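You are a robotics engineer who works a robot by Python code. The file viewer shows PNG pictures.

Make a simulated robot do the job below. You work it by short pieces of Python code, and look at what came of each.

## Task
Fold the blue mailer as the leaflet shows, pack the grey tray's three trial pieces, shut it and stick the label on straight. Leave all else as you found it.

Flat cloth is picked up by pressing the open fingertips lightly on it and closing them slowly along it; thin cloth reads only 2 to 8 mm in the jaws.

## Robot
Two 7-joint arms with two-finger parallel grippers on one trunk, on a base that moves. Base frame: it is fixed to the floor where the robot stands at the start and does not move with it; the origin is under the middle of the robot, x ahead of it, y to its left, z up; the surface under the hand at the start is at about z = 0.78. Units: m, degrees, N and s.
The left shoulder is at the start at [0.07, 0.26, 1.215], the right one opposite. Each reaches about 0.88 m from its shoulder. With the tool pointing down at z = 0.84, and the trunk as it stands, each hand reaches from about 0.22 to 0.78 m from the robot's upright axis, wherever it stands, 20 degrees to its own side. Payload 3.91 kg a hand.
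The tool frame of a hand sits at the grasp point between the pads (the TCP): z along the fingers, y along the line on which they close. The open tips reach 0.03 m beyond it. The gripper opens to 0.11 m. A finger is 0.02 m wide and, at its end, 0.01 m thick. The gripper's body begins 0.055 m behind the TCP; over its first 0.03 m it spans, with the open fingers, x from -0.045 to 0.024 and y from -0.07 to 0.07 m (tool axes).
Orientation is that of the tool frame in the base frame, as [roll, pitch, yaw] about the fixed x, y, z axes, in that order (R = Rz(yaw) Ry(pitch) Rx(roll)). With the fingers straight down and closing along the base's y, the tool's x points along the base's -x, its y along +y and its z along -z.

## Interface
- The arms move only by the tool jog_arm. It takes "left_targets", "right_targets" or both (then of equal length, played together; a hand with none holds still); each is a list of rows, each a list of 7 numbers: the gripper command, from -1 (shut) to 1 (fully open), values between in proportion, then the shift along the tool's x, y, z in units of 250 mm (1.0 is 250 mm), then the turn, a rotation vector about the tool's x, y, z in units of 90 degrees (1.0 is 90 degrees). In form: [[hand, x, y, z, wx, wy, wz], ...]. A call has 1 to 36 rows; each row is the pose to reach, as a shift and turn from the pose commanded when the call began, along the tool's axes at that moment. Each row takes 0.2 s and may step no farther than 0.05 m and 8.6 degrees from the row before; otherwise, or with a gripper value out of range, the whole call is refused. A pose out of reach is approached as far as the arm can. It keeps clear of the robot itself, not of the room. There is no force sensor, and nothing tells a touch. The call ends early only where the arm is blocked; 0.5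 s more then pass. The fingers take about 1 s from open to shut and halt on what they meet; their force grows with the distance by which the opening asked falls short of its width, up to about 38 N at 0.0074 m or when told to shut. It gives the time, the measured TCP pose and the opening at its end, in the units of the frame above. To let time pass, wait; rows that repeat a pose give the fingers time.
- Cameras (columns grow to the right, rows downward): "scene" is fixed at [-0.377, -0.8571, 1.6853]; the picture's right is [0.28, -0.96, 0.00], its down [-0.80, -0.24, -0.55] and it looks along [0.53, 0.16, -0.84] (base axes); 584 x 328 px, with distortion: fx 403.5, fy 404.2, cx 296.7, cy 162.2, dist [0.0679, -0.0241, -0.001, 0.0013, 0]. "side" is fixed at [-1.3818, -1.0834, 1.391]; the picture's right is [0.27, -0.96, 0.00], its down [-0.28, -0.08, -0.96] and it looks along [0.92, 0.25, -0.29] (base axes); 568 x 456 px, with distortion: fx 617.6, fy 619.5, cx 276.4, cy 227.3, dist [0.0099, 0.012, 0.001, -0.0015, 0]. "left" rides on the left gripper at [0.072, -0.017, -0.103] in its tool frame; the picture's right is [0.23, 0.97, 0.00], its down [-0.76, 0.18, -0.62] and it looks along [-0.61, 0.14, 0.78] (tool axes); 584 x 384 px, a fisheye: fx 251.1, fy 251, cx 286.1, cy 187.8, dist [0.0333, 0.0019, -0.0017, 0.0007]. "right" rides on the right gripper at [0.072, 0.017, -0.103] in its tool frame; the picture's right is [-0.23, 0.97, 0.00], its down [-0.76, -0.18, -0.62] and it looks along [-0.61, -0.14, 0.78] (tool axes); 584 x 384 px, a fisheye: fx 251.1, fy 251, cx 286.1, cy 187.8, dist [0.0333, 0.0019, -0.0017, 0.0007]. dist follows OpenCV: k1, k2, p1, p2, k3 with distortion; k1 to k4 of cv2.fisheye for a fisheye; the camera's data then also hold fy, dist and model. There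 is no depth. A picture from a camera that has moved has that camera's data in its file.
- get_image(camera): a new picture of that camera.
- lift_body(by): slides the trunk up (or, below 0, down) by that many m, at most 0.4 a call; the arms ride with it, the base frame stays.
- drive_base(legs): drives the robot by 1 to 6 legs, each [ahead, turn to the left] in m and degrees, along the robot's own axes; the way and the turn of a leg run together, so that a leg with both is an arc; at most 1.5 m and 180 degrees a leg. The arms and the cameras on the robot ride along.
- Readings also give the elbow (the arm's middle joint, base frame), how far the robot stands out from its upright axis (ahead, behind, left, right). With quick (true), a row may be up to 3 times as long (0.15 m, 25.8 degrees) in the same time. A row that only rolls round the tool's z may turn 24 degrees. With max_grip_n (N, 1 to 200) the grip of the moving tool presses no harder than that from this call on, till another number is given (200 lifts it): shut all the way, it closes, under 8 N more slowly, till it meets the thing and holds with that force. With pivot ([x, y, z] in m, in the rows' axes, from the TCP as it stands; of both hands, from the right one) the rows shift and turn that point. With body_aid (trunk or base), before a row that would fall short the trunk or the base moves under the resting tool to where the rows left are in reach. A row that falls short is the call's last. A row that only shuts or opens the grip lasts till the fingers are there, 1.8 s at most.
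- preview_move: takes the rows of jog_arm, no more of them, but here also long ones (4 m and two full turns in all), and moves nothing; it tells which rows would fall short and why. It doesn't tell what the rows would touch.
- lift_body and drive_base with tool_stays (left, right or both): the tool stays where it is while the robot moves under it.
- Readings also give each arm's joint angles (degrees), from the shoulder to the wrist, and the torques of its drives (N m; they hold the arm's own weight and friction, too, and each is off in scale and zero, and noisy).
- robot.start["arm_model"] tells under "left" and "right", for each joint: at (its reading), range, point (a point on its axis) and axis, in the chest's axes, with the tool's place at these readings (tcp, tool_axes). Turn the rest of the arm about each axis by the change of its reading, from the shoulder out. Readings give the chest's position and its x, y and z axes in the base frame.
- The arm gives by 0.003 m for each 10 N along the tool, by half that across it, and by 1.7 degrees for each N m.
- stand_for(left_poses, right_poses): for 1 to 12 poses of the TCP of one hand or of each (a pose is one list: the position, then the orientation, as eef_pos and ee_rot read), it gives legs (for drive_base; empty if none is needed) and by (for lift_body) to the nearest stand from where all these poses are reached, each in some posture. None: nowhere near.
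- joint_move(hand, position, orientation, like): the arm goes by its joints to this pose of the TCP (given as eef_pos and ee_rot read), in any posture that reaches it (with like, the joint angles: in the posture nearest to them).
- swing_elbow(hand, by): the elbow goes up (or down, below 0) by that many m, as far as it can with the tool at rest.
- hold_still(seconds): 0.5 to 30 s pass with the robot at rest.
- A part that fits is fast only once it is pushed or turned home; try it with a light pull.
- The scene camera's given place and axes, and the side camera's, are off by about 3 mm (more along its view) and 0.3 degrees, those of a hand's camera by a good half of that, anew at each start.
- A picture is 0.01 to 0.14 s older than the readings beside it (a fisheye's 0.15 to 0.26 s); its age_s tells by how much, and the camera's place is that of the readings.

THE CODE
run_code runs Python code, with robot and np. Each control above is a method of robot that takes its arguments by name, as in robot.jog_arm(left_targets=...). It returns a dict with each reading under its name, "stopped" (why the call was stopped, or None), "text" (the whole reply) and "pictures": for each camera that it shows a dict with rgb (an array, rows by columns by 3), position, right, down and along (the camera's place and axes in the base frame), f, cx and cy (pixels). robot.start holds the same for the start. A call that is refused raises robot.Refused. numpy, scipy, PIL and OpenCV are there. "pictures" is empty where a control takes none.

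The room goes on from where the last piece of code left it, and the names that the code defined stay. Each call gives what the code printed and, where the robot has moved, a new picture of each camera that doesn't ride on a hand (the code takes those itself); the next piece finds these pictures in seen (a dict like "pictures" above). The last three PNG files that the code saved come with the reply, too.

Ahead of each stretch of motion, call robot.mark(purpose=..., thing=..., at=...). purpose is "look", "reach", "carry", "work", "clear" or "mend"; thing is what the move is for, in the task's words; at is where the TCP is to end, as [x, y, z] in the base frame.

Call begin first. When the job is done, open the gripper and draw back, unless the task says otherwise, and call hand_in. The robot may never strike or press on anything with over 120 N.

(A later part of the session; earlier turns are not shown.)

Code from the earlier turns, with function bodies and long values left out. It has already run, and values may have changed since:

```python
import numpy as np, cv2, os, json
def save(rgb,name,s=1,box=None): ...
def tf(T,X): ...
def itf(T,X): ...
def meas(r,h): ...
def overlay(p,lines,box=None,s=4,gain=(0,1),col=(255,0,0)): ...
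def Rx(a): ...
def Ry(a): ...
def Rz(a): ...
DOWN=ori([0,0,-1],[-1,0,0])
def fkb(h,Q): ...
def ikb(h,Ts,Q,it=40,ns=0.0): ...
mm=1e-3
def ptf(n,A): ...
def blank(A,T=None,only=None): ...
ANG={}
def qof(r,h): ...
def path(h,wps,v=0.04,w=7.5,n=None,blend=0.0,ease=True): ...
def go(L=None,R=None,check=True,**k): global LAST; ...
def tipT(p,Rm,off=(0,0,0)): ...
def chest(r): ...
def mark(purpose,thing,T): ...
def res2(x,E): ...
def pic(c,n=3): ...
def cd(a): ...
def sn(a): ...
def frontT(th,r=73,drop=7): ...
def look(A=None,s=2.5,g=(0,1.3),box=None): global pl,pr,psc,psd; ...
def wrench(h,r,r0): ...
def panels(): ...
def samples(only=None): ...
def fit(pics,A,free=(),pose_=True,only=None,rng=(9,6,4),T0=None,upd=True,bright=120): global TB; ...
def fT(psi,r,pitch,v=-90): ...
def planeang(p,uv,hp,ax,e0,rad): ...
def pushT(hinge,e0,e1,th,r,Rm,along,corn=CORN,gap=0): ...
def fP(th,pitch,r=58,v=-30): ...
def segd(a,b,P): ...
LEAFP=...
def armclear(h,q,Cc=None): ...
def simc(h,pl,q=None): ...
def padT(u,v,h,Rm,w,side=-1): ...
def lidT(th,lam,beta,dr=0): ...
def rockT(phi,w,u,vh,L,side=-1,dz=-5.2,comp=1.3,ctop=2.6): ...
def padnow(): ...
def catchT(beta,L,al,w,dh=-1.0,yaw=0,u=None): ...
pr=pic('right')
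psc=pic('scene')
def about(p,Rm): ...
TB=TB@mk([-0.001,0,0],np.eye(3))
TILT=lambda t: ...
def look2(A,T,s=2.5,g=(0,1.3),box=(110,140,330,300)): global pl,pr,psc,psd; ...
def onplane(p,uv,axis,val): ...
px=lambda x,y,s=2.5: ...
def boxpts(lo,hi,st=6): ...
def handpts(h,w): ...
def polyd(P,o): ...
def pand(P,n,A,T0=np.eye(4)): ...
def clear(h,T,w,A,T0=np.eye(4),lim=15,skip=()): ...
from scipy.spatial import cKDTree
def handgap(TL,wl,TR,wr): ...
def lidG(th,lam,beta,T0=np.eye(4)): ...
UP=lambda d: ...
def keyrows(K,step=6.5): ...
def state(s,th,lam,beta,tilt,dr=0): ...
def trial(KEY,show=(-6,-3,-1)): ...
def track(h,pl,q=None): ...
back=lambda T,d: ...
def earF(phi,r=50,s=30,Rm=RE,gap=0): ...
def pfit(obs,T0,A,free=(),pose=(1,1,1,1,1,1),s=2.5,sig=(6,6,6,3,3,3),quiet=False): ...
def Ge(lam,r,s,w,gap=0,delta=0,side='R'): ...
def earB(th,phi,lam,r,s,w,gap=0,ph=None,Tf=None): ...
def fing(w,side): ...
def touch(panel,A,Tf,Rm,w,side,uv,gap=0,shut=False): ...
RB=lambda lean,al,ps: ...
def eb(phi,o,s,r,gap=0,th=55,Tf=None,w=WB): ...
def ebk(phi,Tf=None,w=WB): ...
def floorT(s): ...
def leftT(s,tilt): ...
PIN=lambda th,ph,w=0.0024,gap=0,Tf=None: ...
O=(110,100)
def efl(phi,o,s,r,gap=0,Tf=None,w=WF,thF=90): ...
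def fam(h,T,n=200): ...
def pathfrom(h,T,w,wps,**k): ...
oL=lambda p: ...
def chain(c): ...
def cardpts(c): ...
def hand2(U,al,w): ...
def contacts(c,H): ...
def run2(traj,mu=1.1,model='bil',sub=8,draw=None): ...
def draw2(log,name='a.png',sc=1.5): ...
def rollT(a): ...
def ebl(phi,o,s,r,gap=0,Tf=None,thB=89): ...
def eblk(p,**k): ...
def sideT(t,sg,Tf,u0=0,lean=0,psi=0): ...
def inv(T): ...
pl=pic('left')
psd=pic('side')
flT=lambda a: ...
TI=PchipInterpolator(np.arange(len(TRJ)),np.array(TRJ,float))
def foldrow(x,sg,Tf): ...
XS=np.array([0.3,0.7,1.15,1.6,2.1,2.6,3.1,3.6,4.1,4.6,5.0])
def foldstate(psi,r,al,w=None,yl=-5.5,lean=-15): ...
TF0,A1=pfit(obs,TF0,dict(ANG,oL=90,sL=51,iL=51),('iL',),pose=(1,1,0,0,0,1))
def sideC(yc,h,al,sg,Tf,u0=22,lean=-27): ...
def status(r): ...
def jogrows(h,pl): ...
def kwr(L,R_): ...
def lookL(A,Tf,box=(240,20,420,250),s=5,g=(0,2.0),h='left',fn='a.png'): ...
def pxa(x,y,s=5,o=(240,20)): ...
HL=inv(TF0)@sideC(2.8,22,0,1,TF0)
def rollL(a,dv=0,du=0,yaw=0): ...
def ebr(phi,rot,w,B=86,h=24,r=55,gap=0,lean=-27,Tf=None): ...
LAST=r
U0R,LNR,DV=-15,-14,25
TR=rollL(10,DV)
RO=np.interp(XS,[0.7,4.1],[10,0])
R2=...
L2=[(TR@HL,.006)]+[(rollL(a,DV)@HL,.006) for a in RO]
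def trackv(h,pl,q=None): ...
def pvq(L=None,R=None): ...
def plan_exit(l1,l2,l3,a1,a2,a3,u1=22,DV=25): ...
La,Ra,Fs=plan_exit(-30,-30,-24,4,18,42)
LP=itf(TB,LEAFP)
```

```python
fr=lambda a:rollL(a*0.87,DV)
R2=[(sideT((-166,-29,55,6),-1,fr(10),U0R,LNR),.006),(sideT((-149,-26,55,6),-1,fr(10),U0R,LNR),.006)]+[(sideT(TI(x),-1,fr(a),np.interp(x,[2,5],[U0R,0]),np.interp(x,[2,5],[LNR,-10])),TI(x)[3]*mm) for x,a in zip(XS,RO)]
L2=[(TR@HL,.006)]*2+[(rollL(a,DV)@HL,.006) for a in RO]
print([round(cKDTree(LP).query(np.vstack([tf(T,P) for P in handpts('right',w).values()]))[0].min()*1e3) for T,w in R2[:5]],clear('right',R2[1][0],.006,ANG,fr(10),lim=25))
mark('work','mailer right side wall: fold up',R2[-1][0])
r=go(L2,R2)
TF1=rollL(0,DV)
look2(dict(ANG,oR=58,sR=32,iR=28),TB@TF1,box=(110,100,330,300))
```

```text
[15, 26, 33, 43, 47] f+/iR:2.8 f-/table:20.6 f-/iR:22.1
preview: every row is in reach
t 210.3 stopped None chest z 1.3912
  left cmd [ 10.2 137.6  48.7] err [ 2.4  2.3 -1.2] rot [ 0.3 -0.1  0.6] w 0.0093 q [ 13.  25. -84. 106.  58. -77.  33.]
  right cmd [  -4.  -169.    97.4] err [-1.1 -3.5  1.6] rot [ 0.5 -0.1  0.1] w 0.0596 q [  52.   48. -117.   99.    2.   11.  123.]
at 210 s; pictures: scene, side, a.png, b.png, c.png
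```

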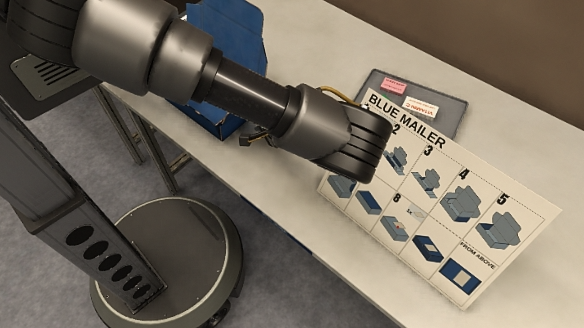

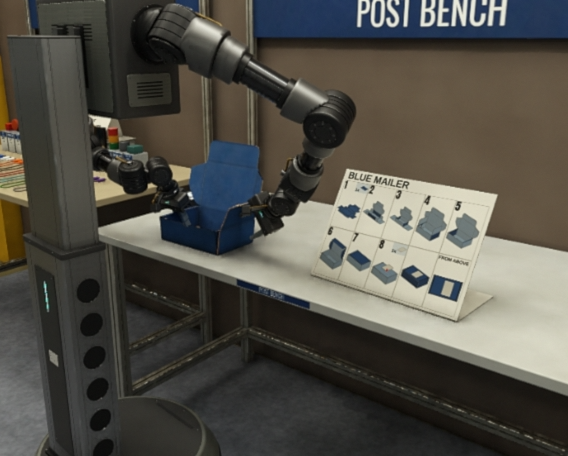

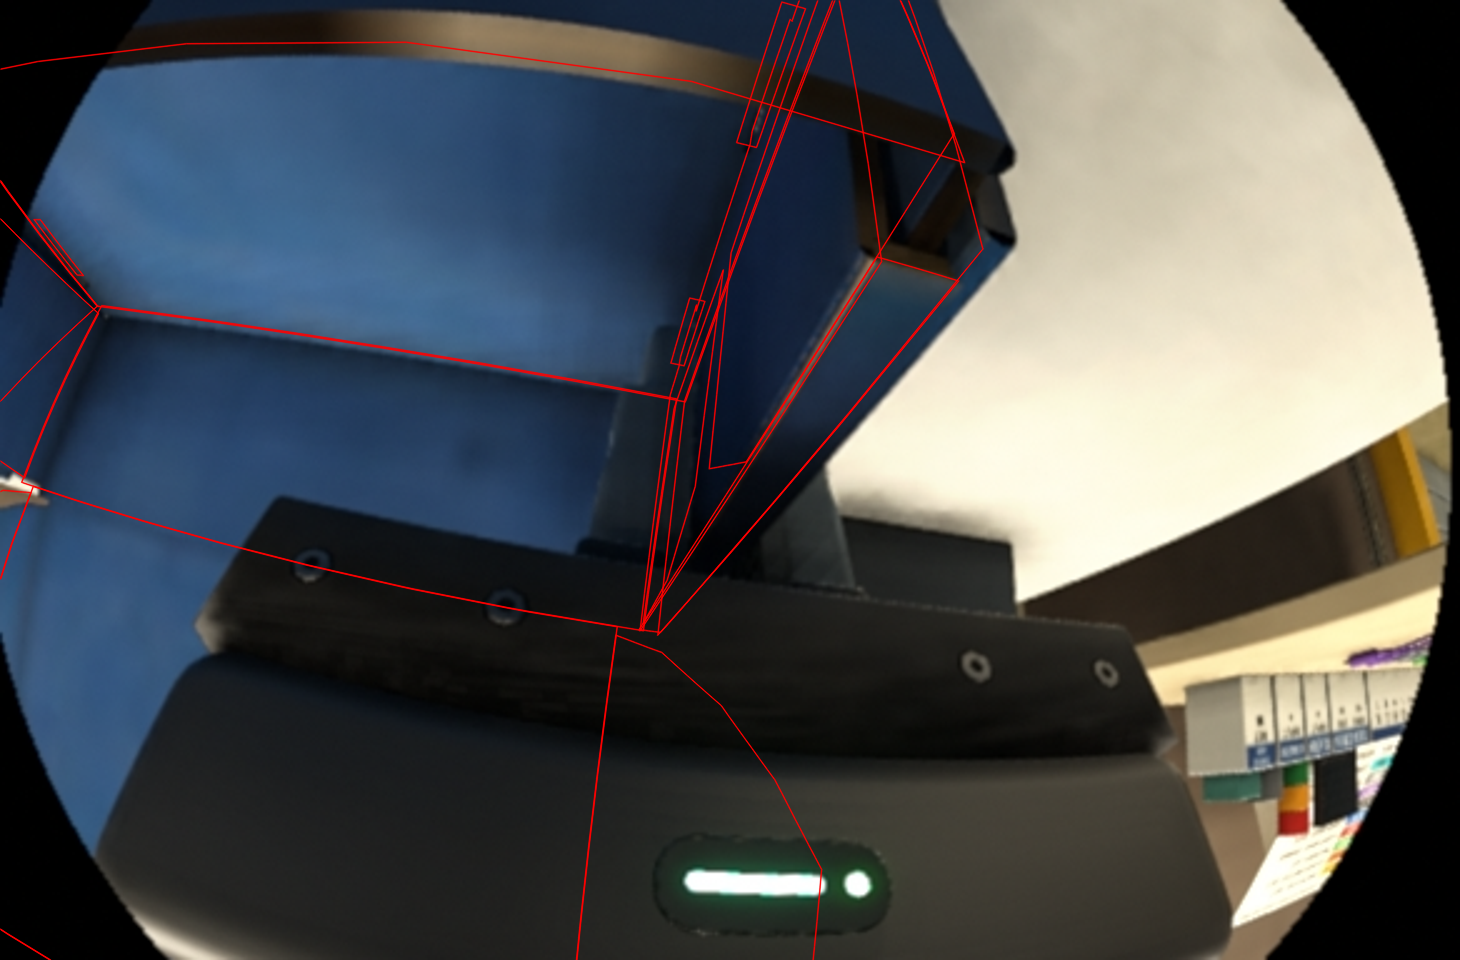

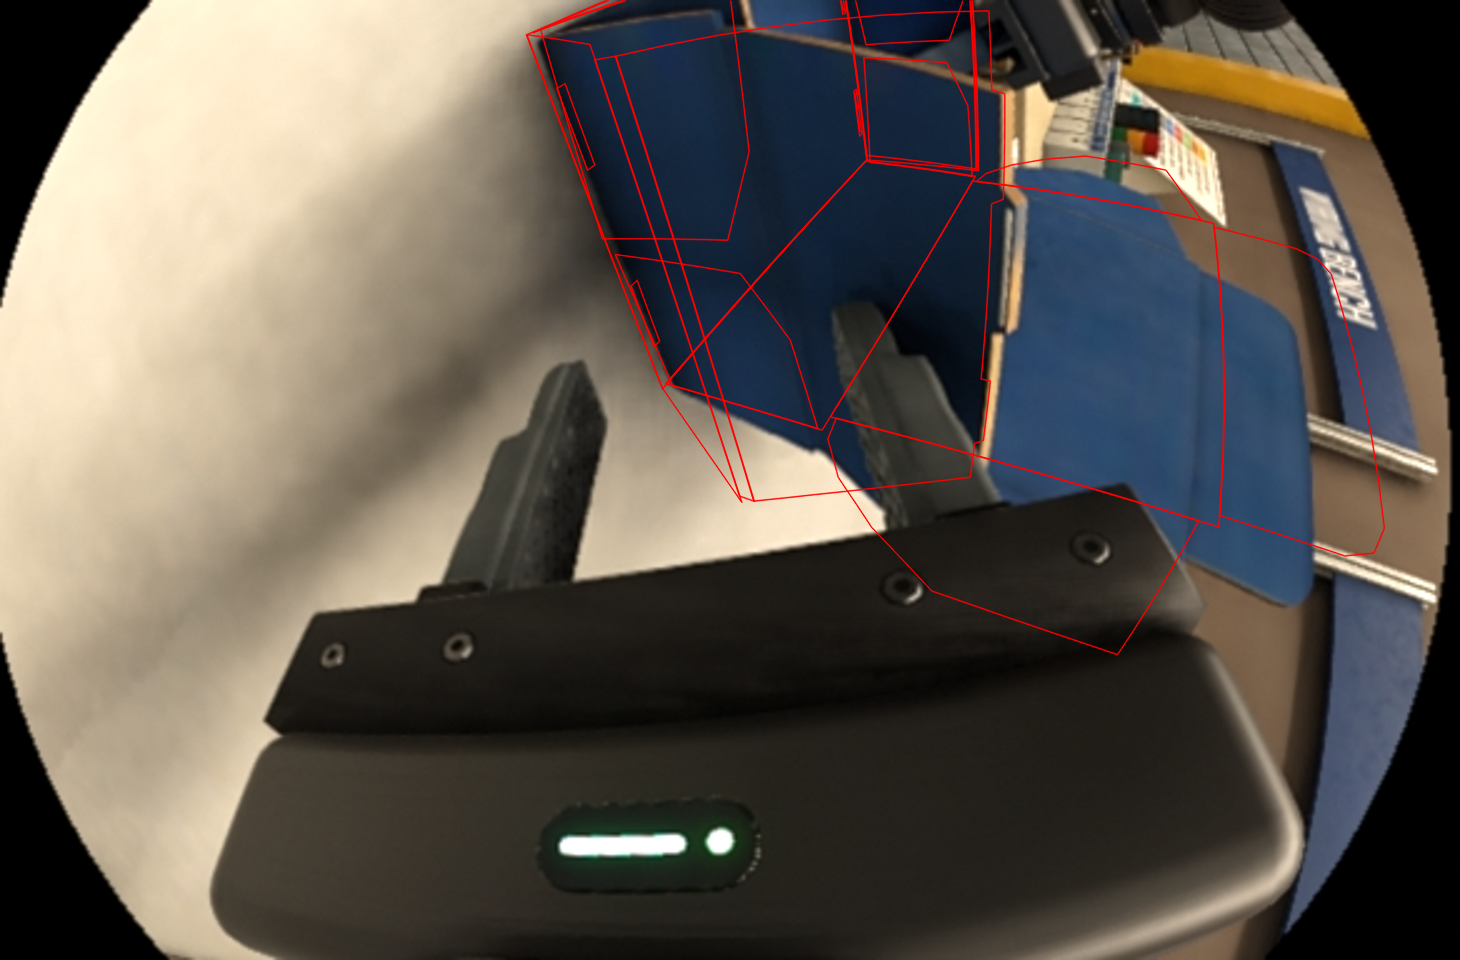

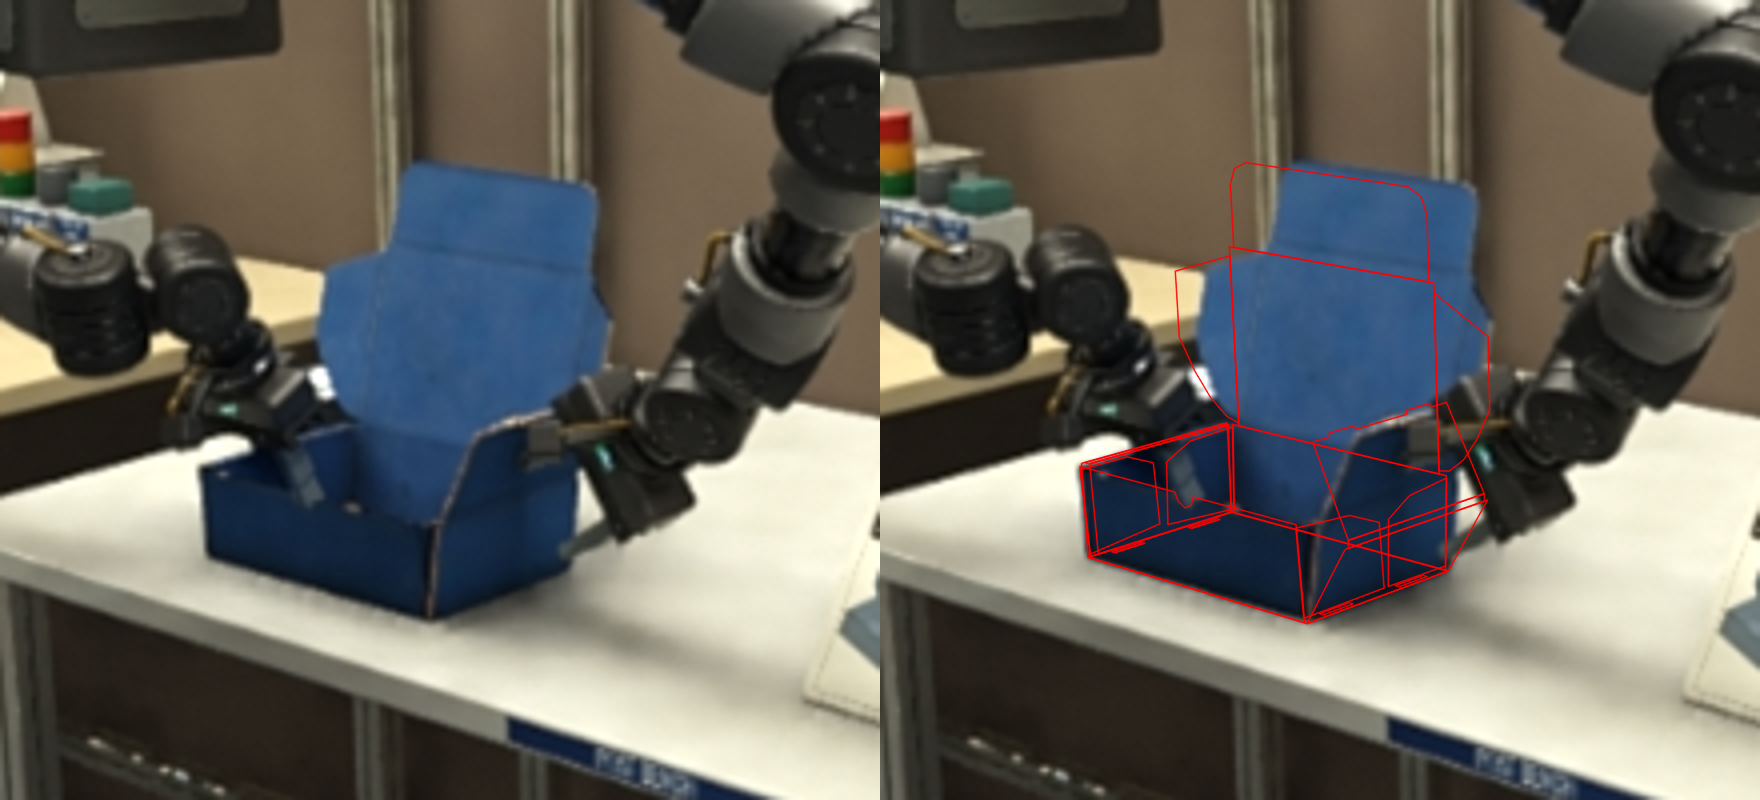

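```python
obs=[(pr,'oR',(-76.5,-120,0.3),(540,38)),(pr,'oR',(76.5,-120,0.3),(672,385)),(pr,'oR',(-76.5,-196,0.3),(722,12)),(pr,'oR',(76.5,-196,0.3),(815,450)),(pr,'iR',(-70.7,-275.7,0.3),(1000,95)),(pr,'iR',(-28,-278.5,0.3),(1006,330)),(pr,'iR',(-53,-278.5,0.3),(1012,205)),
(psd,'oR',(-76.5,-120,0.3),(433,618),4,O),(psd,'oR',(-76.5,-196,0.3),(442,520),4,O),(psd,'iR',(-70.7,-275.7,1.5),(480,435),4,O),(psd,'lid',(299.5,-107),(592,272),4,O),(psd,'lid',(299.5,107),(392,245),4,O),(psd,'tuck',(363,99),(408,166),4,O),(psd,'tuck',(363,-99),(594,187),4,O),
(psd,'F',(-76.5,120,0.3),(208,553),4,O),(psd,'F',(-152,119,0.3),(200,466),4,O),(psd,'F',(-152,-118,0.3),(422,523),4,O),(pl,'base',(76.5,-117),(107,315)),(pl,'B',(151.5,-113),(42,497)),(pl,'F',(-152,117,2.6),(990,172)),(pr,'lid',(299.5,107),(1197,265))]
T1,A1=pfit(obs,TF1,dict(ANG,oR=82,sR=-8,iR=-8,lid=-14,eBR=88,eFR=88),('oR','sR','iR','lid','B','F'),pose=(1,1,0,1,0,1))
Tm=inv(TB)@meas(LAST,'right'); print(clear('right',Tm,0.0596,A1,T1,lim=15))
B=blank(A1,TB@T1)
save(np.hstack([overlay(pr,[],(200,0,480,260),3.3,(0,1.9)),overlay(pr,B,(200,0,480,260),3.3,(0,1.9))]),'a.png')
save(np.hstack([overlay(psd,[],(195,130,305,265),8,(0,1.7)),overlay(psd,B,(195,130,305,265),8,(0,1.7))]),'b.png')
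save(overlay(psc,[],(150,0,330,180),6,(0,1.6)),'c.png')
```

```text
shift [0.7 3.  0. ] rot [-0.8 -0.   1.1] sd [1.3 0.5 0.  0.3 0.  0.4] {'oR': (82.5, 1.1), 'sR': (3.1, 17.5), 'iR': (-27.5, 17.8), 'lid': (-11.8, 3.0), 'B': (86.4, 1.4), 'F': (87.8, 1.6)}
res px [4.  2.2 0.1 0.5 1.7 1.1 0.7 1.  1.7 0.6 2.2 2.3 1.8 1.7 2.1 1.5 1.4 1.2
 0.6 0.1 6.2]
f+/iR:-0.7
at 210 s; pictures: a.png, b.png, c.png
```

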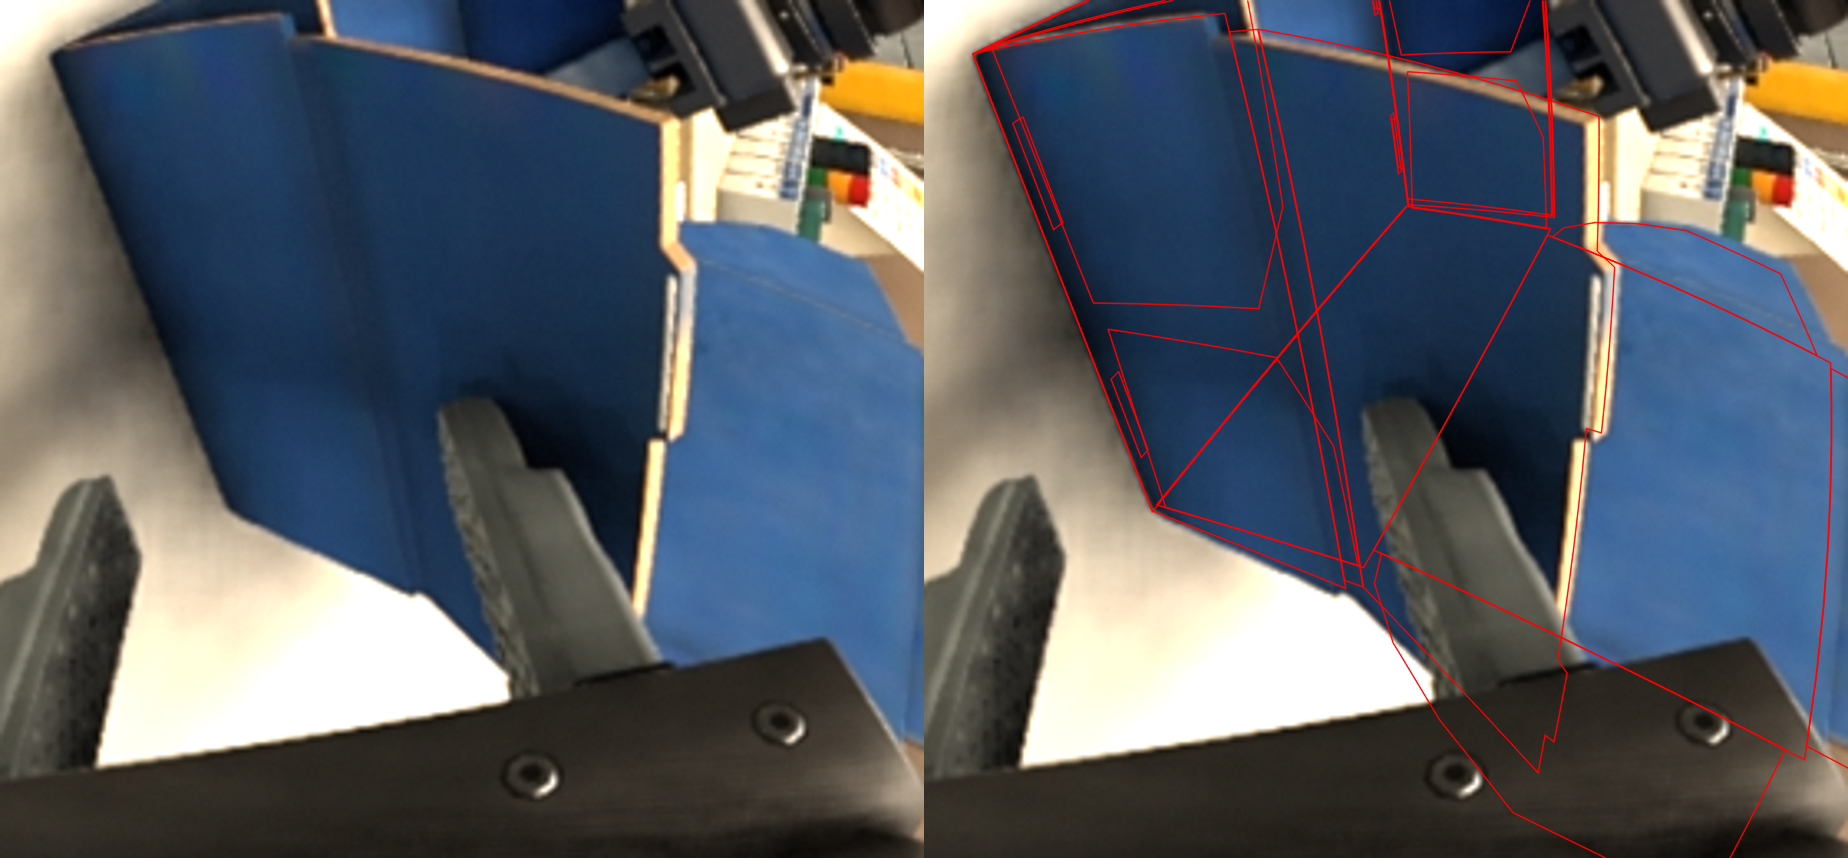

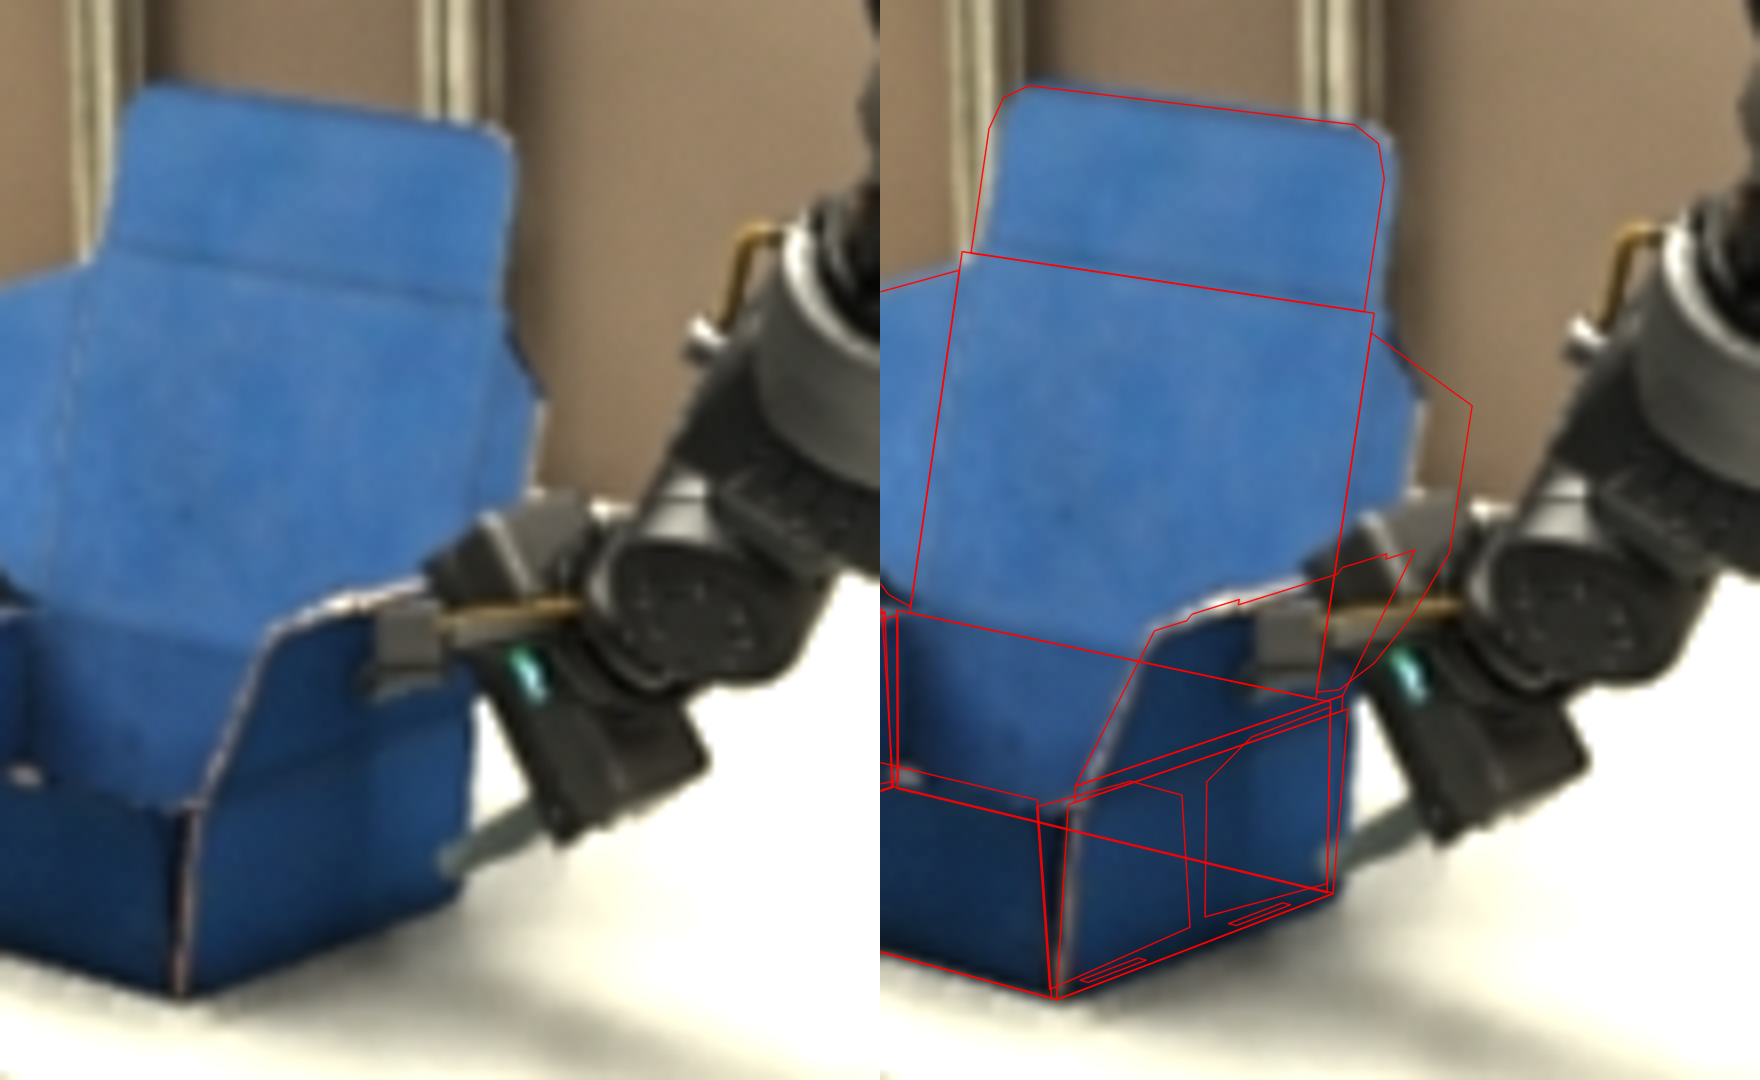

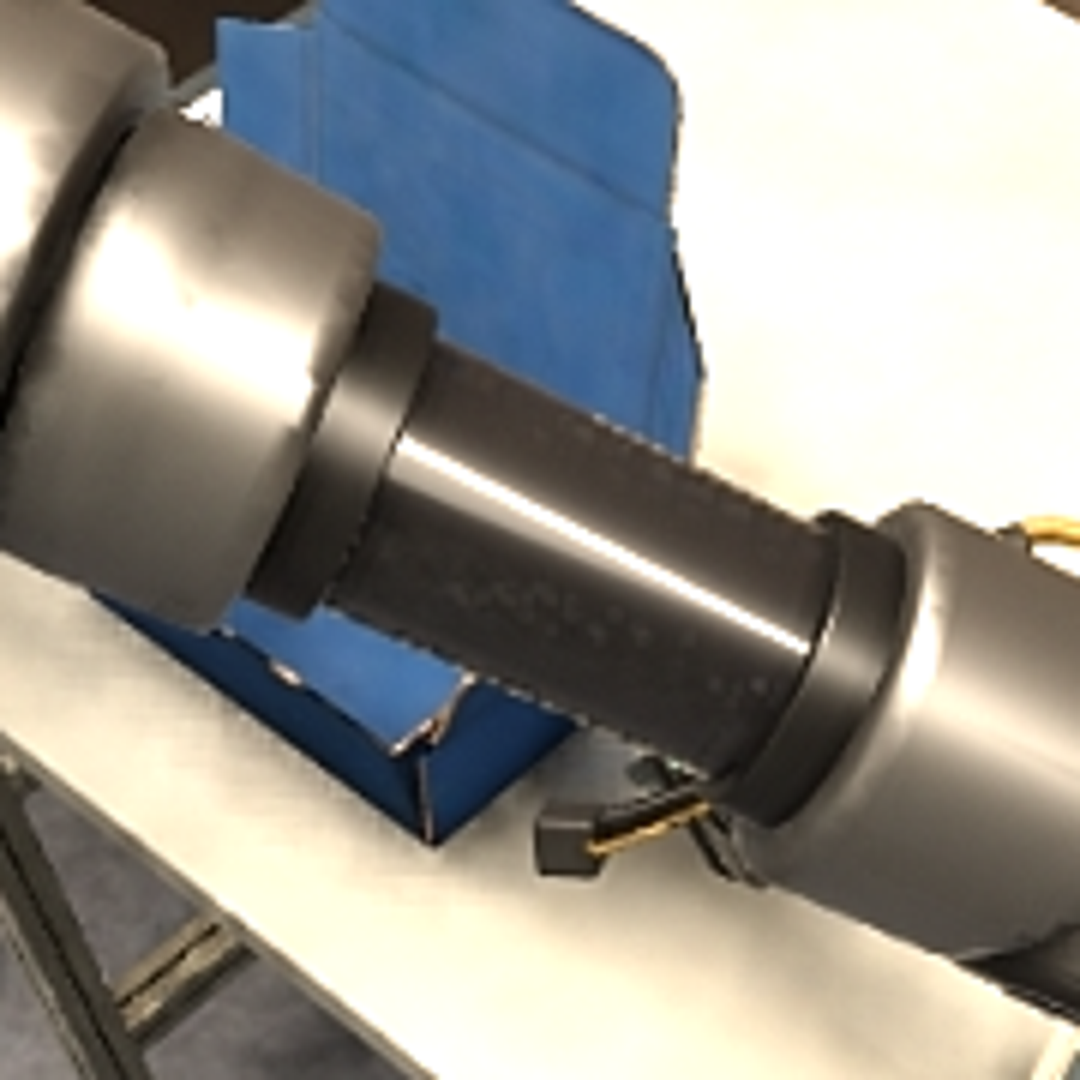

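```python
st=[((-36,106,55,60),0,-10),((-52,112,55,60),3,-12),((-68,123,55,60),7,-14),((-82,134,55,62),12,-17),((-90,142,55,66),16,-19),((-91,145,55,70),18,-20)]
Ra=[(sideT(t,-1,TF1,u,l),t[3]*mm) for t,u,l in st]
def leafgap(h,T,w): return round(cKDTree(LP).query(np.vstack([tf(T,P) for P in handpts(h,w).values()]))[0].min()*1e3)
print([leafgap('right',T,w) for T,w in Ra]); track('right',Ra)
mark('mend','mailer right side wall: free it from the dust flap',Ra[-1][0])
r=go(None,Ra)
look2(dict(ANG,oR=40,sR=0,iR=0,dR=14),TB@TF1,box=(110,100,330,300))
```

```text
[77, 77, 77, 67, 61, 60]
right end q [  50.   59. -111.  104.    5.    9.  120.] min margin 31 max err 0.0 leaflet min 81 at 1
preview: every row is in reach
t 212.0 stopped None chest z 1.3913
  left cmd [ 10.2 137.6  48.7] err [-0.2 -0.4 -0.6] rot [-0.  -0.1  0.2] w 0.0093 q [ 13.  24. -83. 106.  58. -76.  32.]
  right cmd [   8.8 -233.8  132.5] err [-0.2  0.3 -0.1] rot [ 0.1 -0.   0.3] w 0.0699 q [  53.   58. -117.  104.    9.   10.  121.]
at 212 s; pictures: scene, side, a.png, b.png, c.png
```

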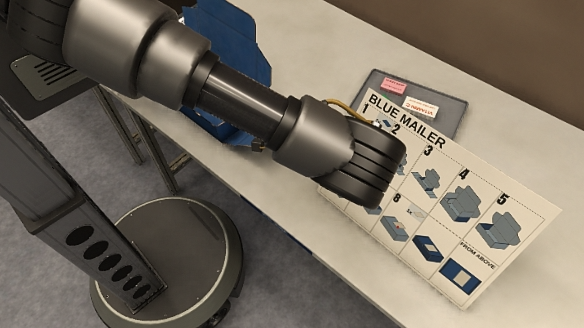

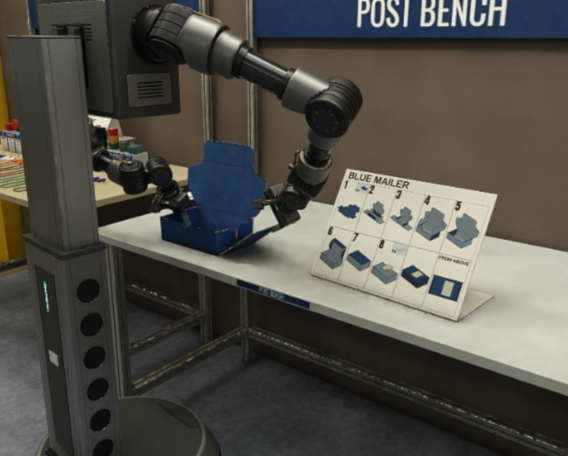

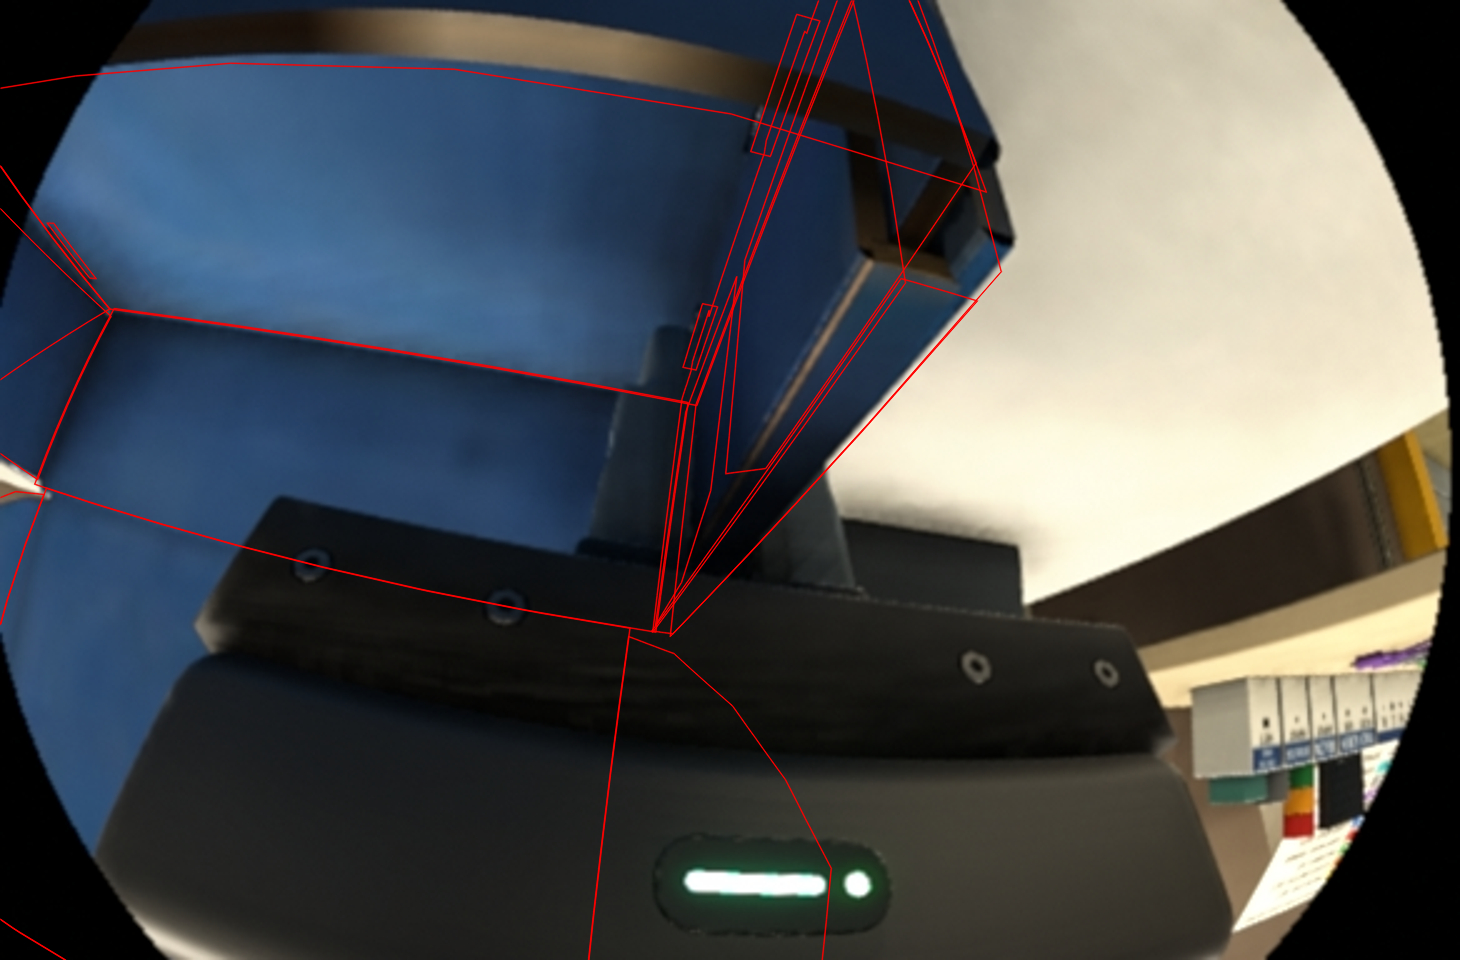

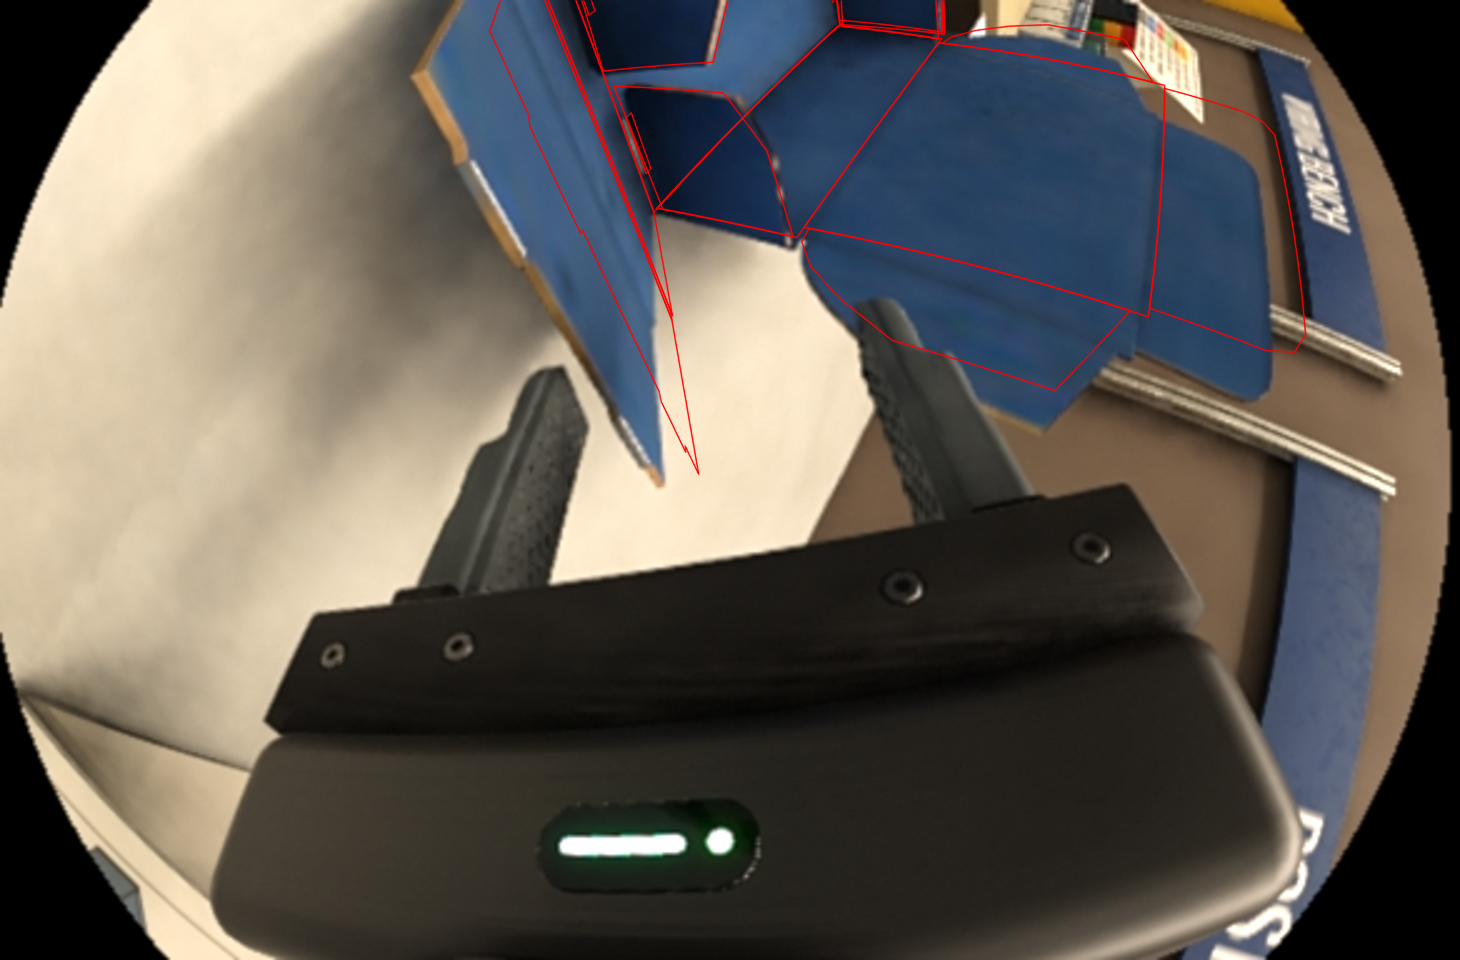

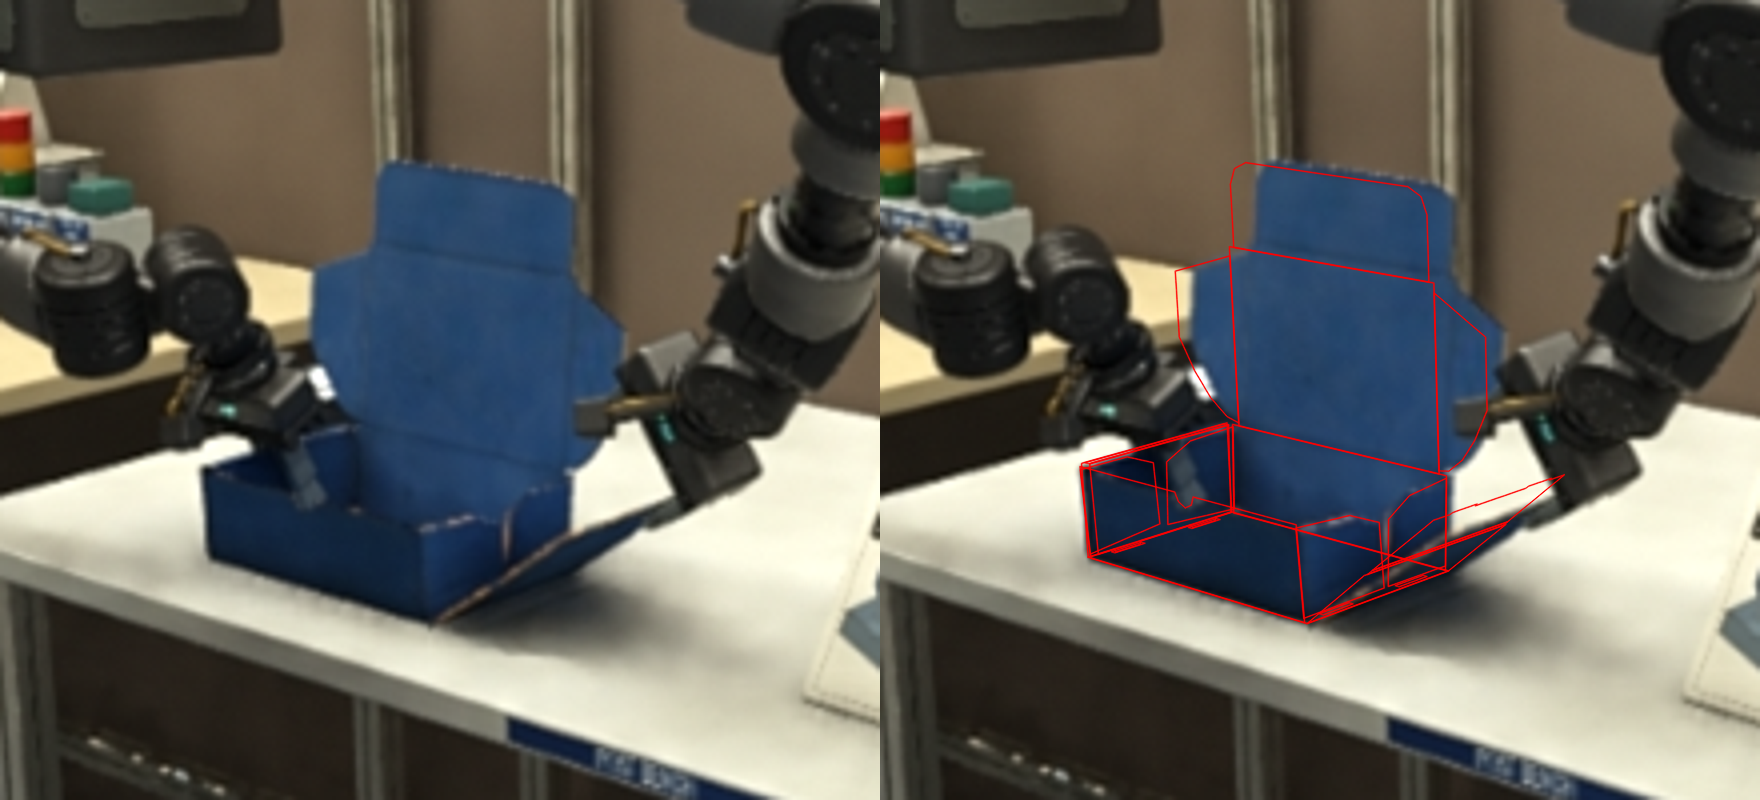

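```python
obs=[(pr,'base',(76.5,-120),(655,210)),(pr,'oR',(76.5,-196),(655,325)),(pr,'iR',(70.7,-275.7),(663,484)),(pr,'iR',(-70.7,-275.7),(428,68)),(pr,'iR',(-28,-278.5),(524,262)),(pr,'B',(151.5,-117),(795,245)),(pr,'lid',(299.5,-109.5),(1133,357)),(pr,'dR',(271,-175.3),(1045,428)),(pr,'dR',(292,-109.5),(1117,352)),(pr,'lid',(299.5,109.5),(1157,117)),(pr,'tuck',(363,-99),(1262,396)),(pr,'eBR',(133.5,-189.7),(737,97)),(pr,'eBR',(81.8,-189.7),(622,88)),(pr,'eFR',(-133.5,-189.7),(712,62)),(pr,'eFR',(-81.8,-189.7),(603,68)),
(psd,'oR',(-76.5,-120,0.3),(433,623),4,O),(psd,'lid',(299.5,-107),(573,275),4,O),(psd,'lid',(299.5,107),(375,246),4,O),(psd,'tuck',(363,99),(383,167),4,O),(psd,'tuck',(363,-99),(568,190),4,O),(psd,'dR',(271,-175.3),(623,328),4,O),
(psd,'F',(-76.5,120,0.3),(210,556),4,O),(psd,'F',(-152,119,0.3),(201,467),4,O),(psd,'F',(-152,-118,0.3),(418,526),4,O),(pl,'base',(76.5,-117),(112,313)),(pl,'B',(151.5,-113),(45,494)),(pl,'F',(-152,117,2.6),(975,165))]
T1,A1=pfit(obs,TF1,dict(ANG,oR=35,sR=0,iR=0,lid=-3,B=85,dR=14),('oR','iR','lid','B','F','dR','eBR','eFR','tuck'),pose=(1,1,0,0,0,1))
for p in [(216,-175.3),(190,-159),(170,-141.5),(271,-175.3)]: print(p,(tf(ptf('dR',A1),np.array([[p[0],p[1],2.7]])*mm)*1e3).round(1))
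B=blank(A1,TB@T1); save(overlay(pr,B,(150,0,540,230),4,(0,1.6)),'a.png')
```

```text
shift [ 0.8 -1.3  0. ] rot [-0.  -0.   0.1] sd [1.1 0.3 0.  0.  0.  0.2] {'oR': (34.7, 1.0), 'iR': (2.4, 2.0), 'lid': (-1.9, 1.1), 'B': (85.5, 0.7), 'F': (84.5, 1.1), 'dR': (14.8, 1.3), 'eBR': (86.7, 1.3), 'eFR': (79.2, 1.6), 'tuck': (2.6, 2.3)}
res px [2.2 0.6 1.  1.1 1.  0.6 2.  0.1 2.3 0.8 0.4 1.  1.  0.6 2.6 0.9 0.9 0.8
 0.7 0.7 0.6 0.8 1.4 0.8 1.1 2.  0.1]
(216, -175.3) [[  72.3 -173.   143. ]]
(190, -159) [[  73.6 -157.2  116.7]]
(170, -141.5) [[  75.8 -140.3   96.3]]
(271, -175.3) [[  78.5 -173.   197.7]]
at 212 s; pictures: a.png
```

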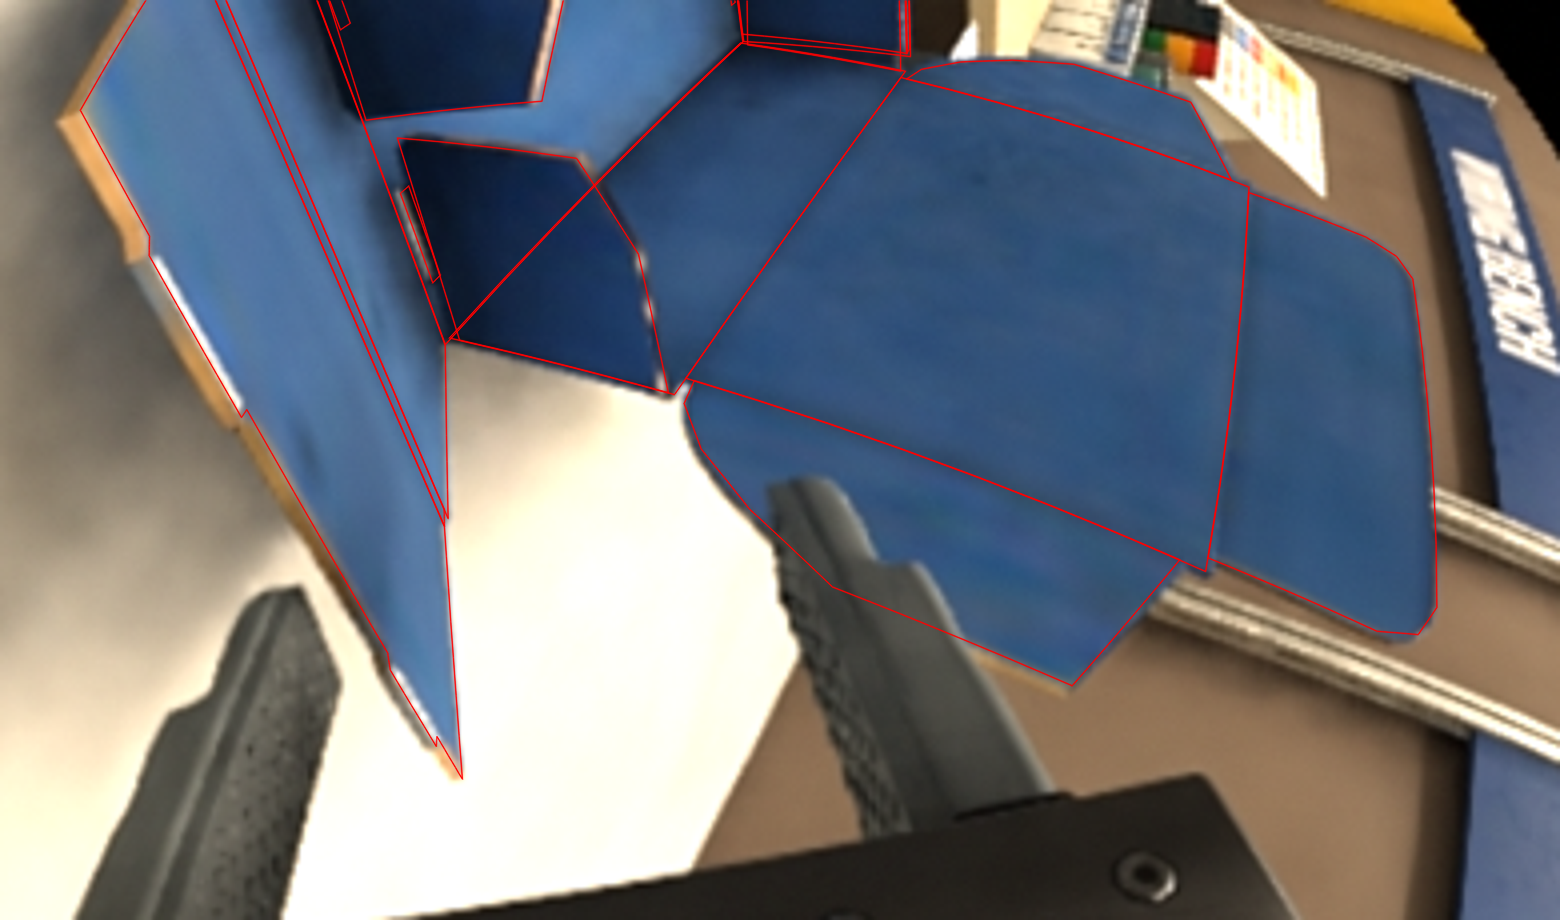

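```python
TF1=T1; ANG.update(F=84.5,B=85.5,lid=-2,dR=15,eBR=87,eFR=80,oR=35,tuck=1)
def flapT(th,psf,r,u,al,w,psi,lean,side=-1,gap=0,Tf=None):
    Tf=TF1 if Tf is None else Tf
    A=dict(ANG,oR=th,sR=psf/2,iR=psf/2)
    return touch('iR',A,Tf,Rx(al)@Ry(lean)@Rz(psi)@DOWN,w*mm,side,(u,-202-r),gap),A
KS=[(35,0,70,20,55,76,-1,-20,-1,7),(36,0,52,26,55,88,-5,-20,-1,3),(42,0,38,35,55,92,-10,-20),(50,0,32,45,55,92,-16,-20),(58,0,29,54,55,92,-21,-21),(66,0,27,56,55,92,-23,-22),(74,0,26,56,55,92,-23,-22),(82,0,26,52,55,92,-18,-22),(89,2,28,42,55,88,-11,-22),(90,20,34,30,55,80,-4,-22)]
Ra=[]
for k in KS:
    T,A=flapT(*k); w=k[5]*mm; Ra.append((T,w))
    P=itf(TF1,tf(T,fing(w,1)))*1e3; j=P[:,0].argmax()
    print(k[:2],(T[:3,3]*1e3).round(0),'upper finger',P[j].round(0),clear('right',T,w,A,TF1,lim=10,skip=('eBR','eFR')),leafgap('right',T,w))
track('right',Ra); print(pvq(None,Ra))
```

```text
(35, 0) [  13. -232.  129.] upper finger [  31. -204.  154.] f-/iR:7 59
(36, 0) [  22. -212.  129.] upper finger [  43. -182.  159.] f-/iR:3 73
(42, 0) [  35. -192.  134.] upper finger [  61. -163.  165.] f-/iR:0 86
(50, 0) [  49. -180.  141.] upper finger [  80. -154.  171.] f+/dR:0.4 f-/iR:0 81
(58, 0) [  61. -168.  148.] upper finger [  97. -145.  177.] f+/dR:-1.2 f-/iR:0 83
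(66, 0) [  64. -156.  153.] upper finger [ 101. -134.  183.] f+/dR:-1.2 f-/iR:0 94
(74, 0) [  64. -142.  159.] upper finger [ 101. -120.  188.] f+/lid:5.8 f+/dR:-1.1 f-/iR:0 105
(82, 0) [  56. -125.  163.] upper finger [  90. -101.  194.] f+/lid:5.2 f+/dR:8.4 f-/iR:0 123
(89, 2) [  41. -108.  165.] upper finger [ 68. -82. 195.] f-/iR:-0 144
(90, 20) [ 24. -94. 167.] upper finger [ 45. -67. 194.] f-/iR:-0 165
right end q [  48.   45. -106.  114.    4.  -15.  126.] min margin 24 max err 0.0 leaflet min 79 at 0
every row is in reach
at 212 s; pictures: scene, side
```

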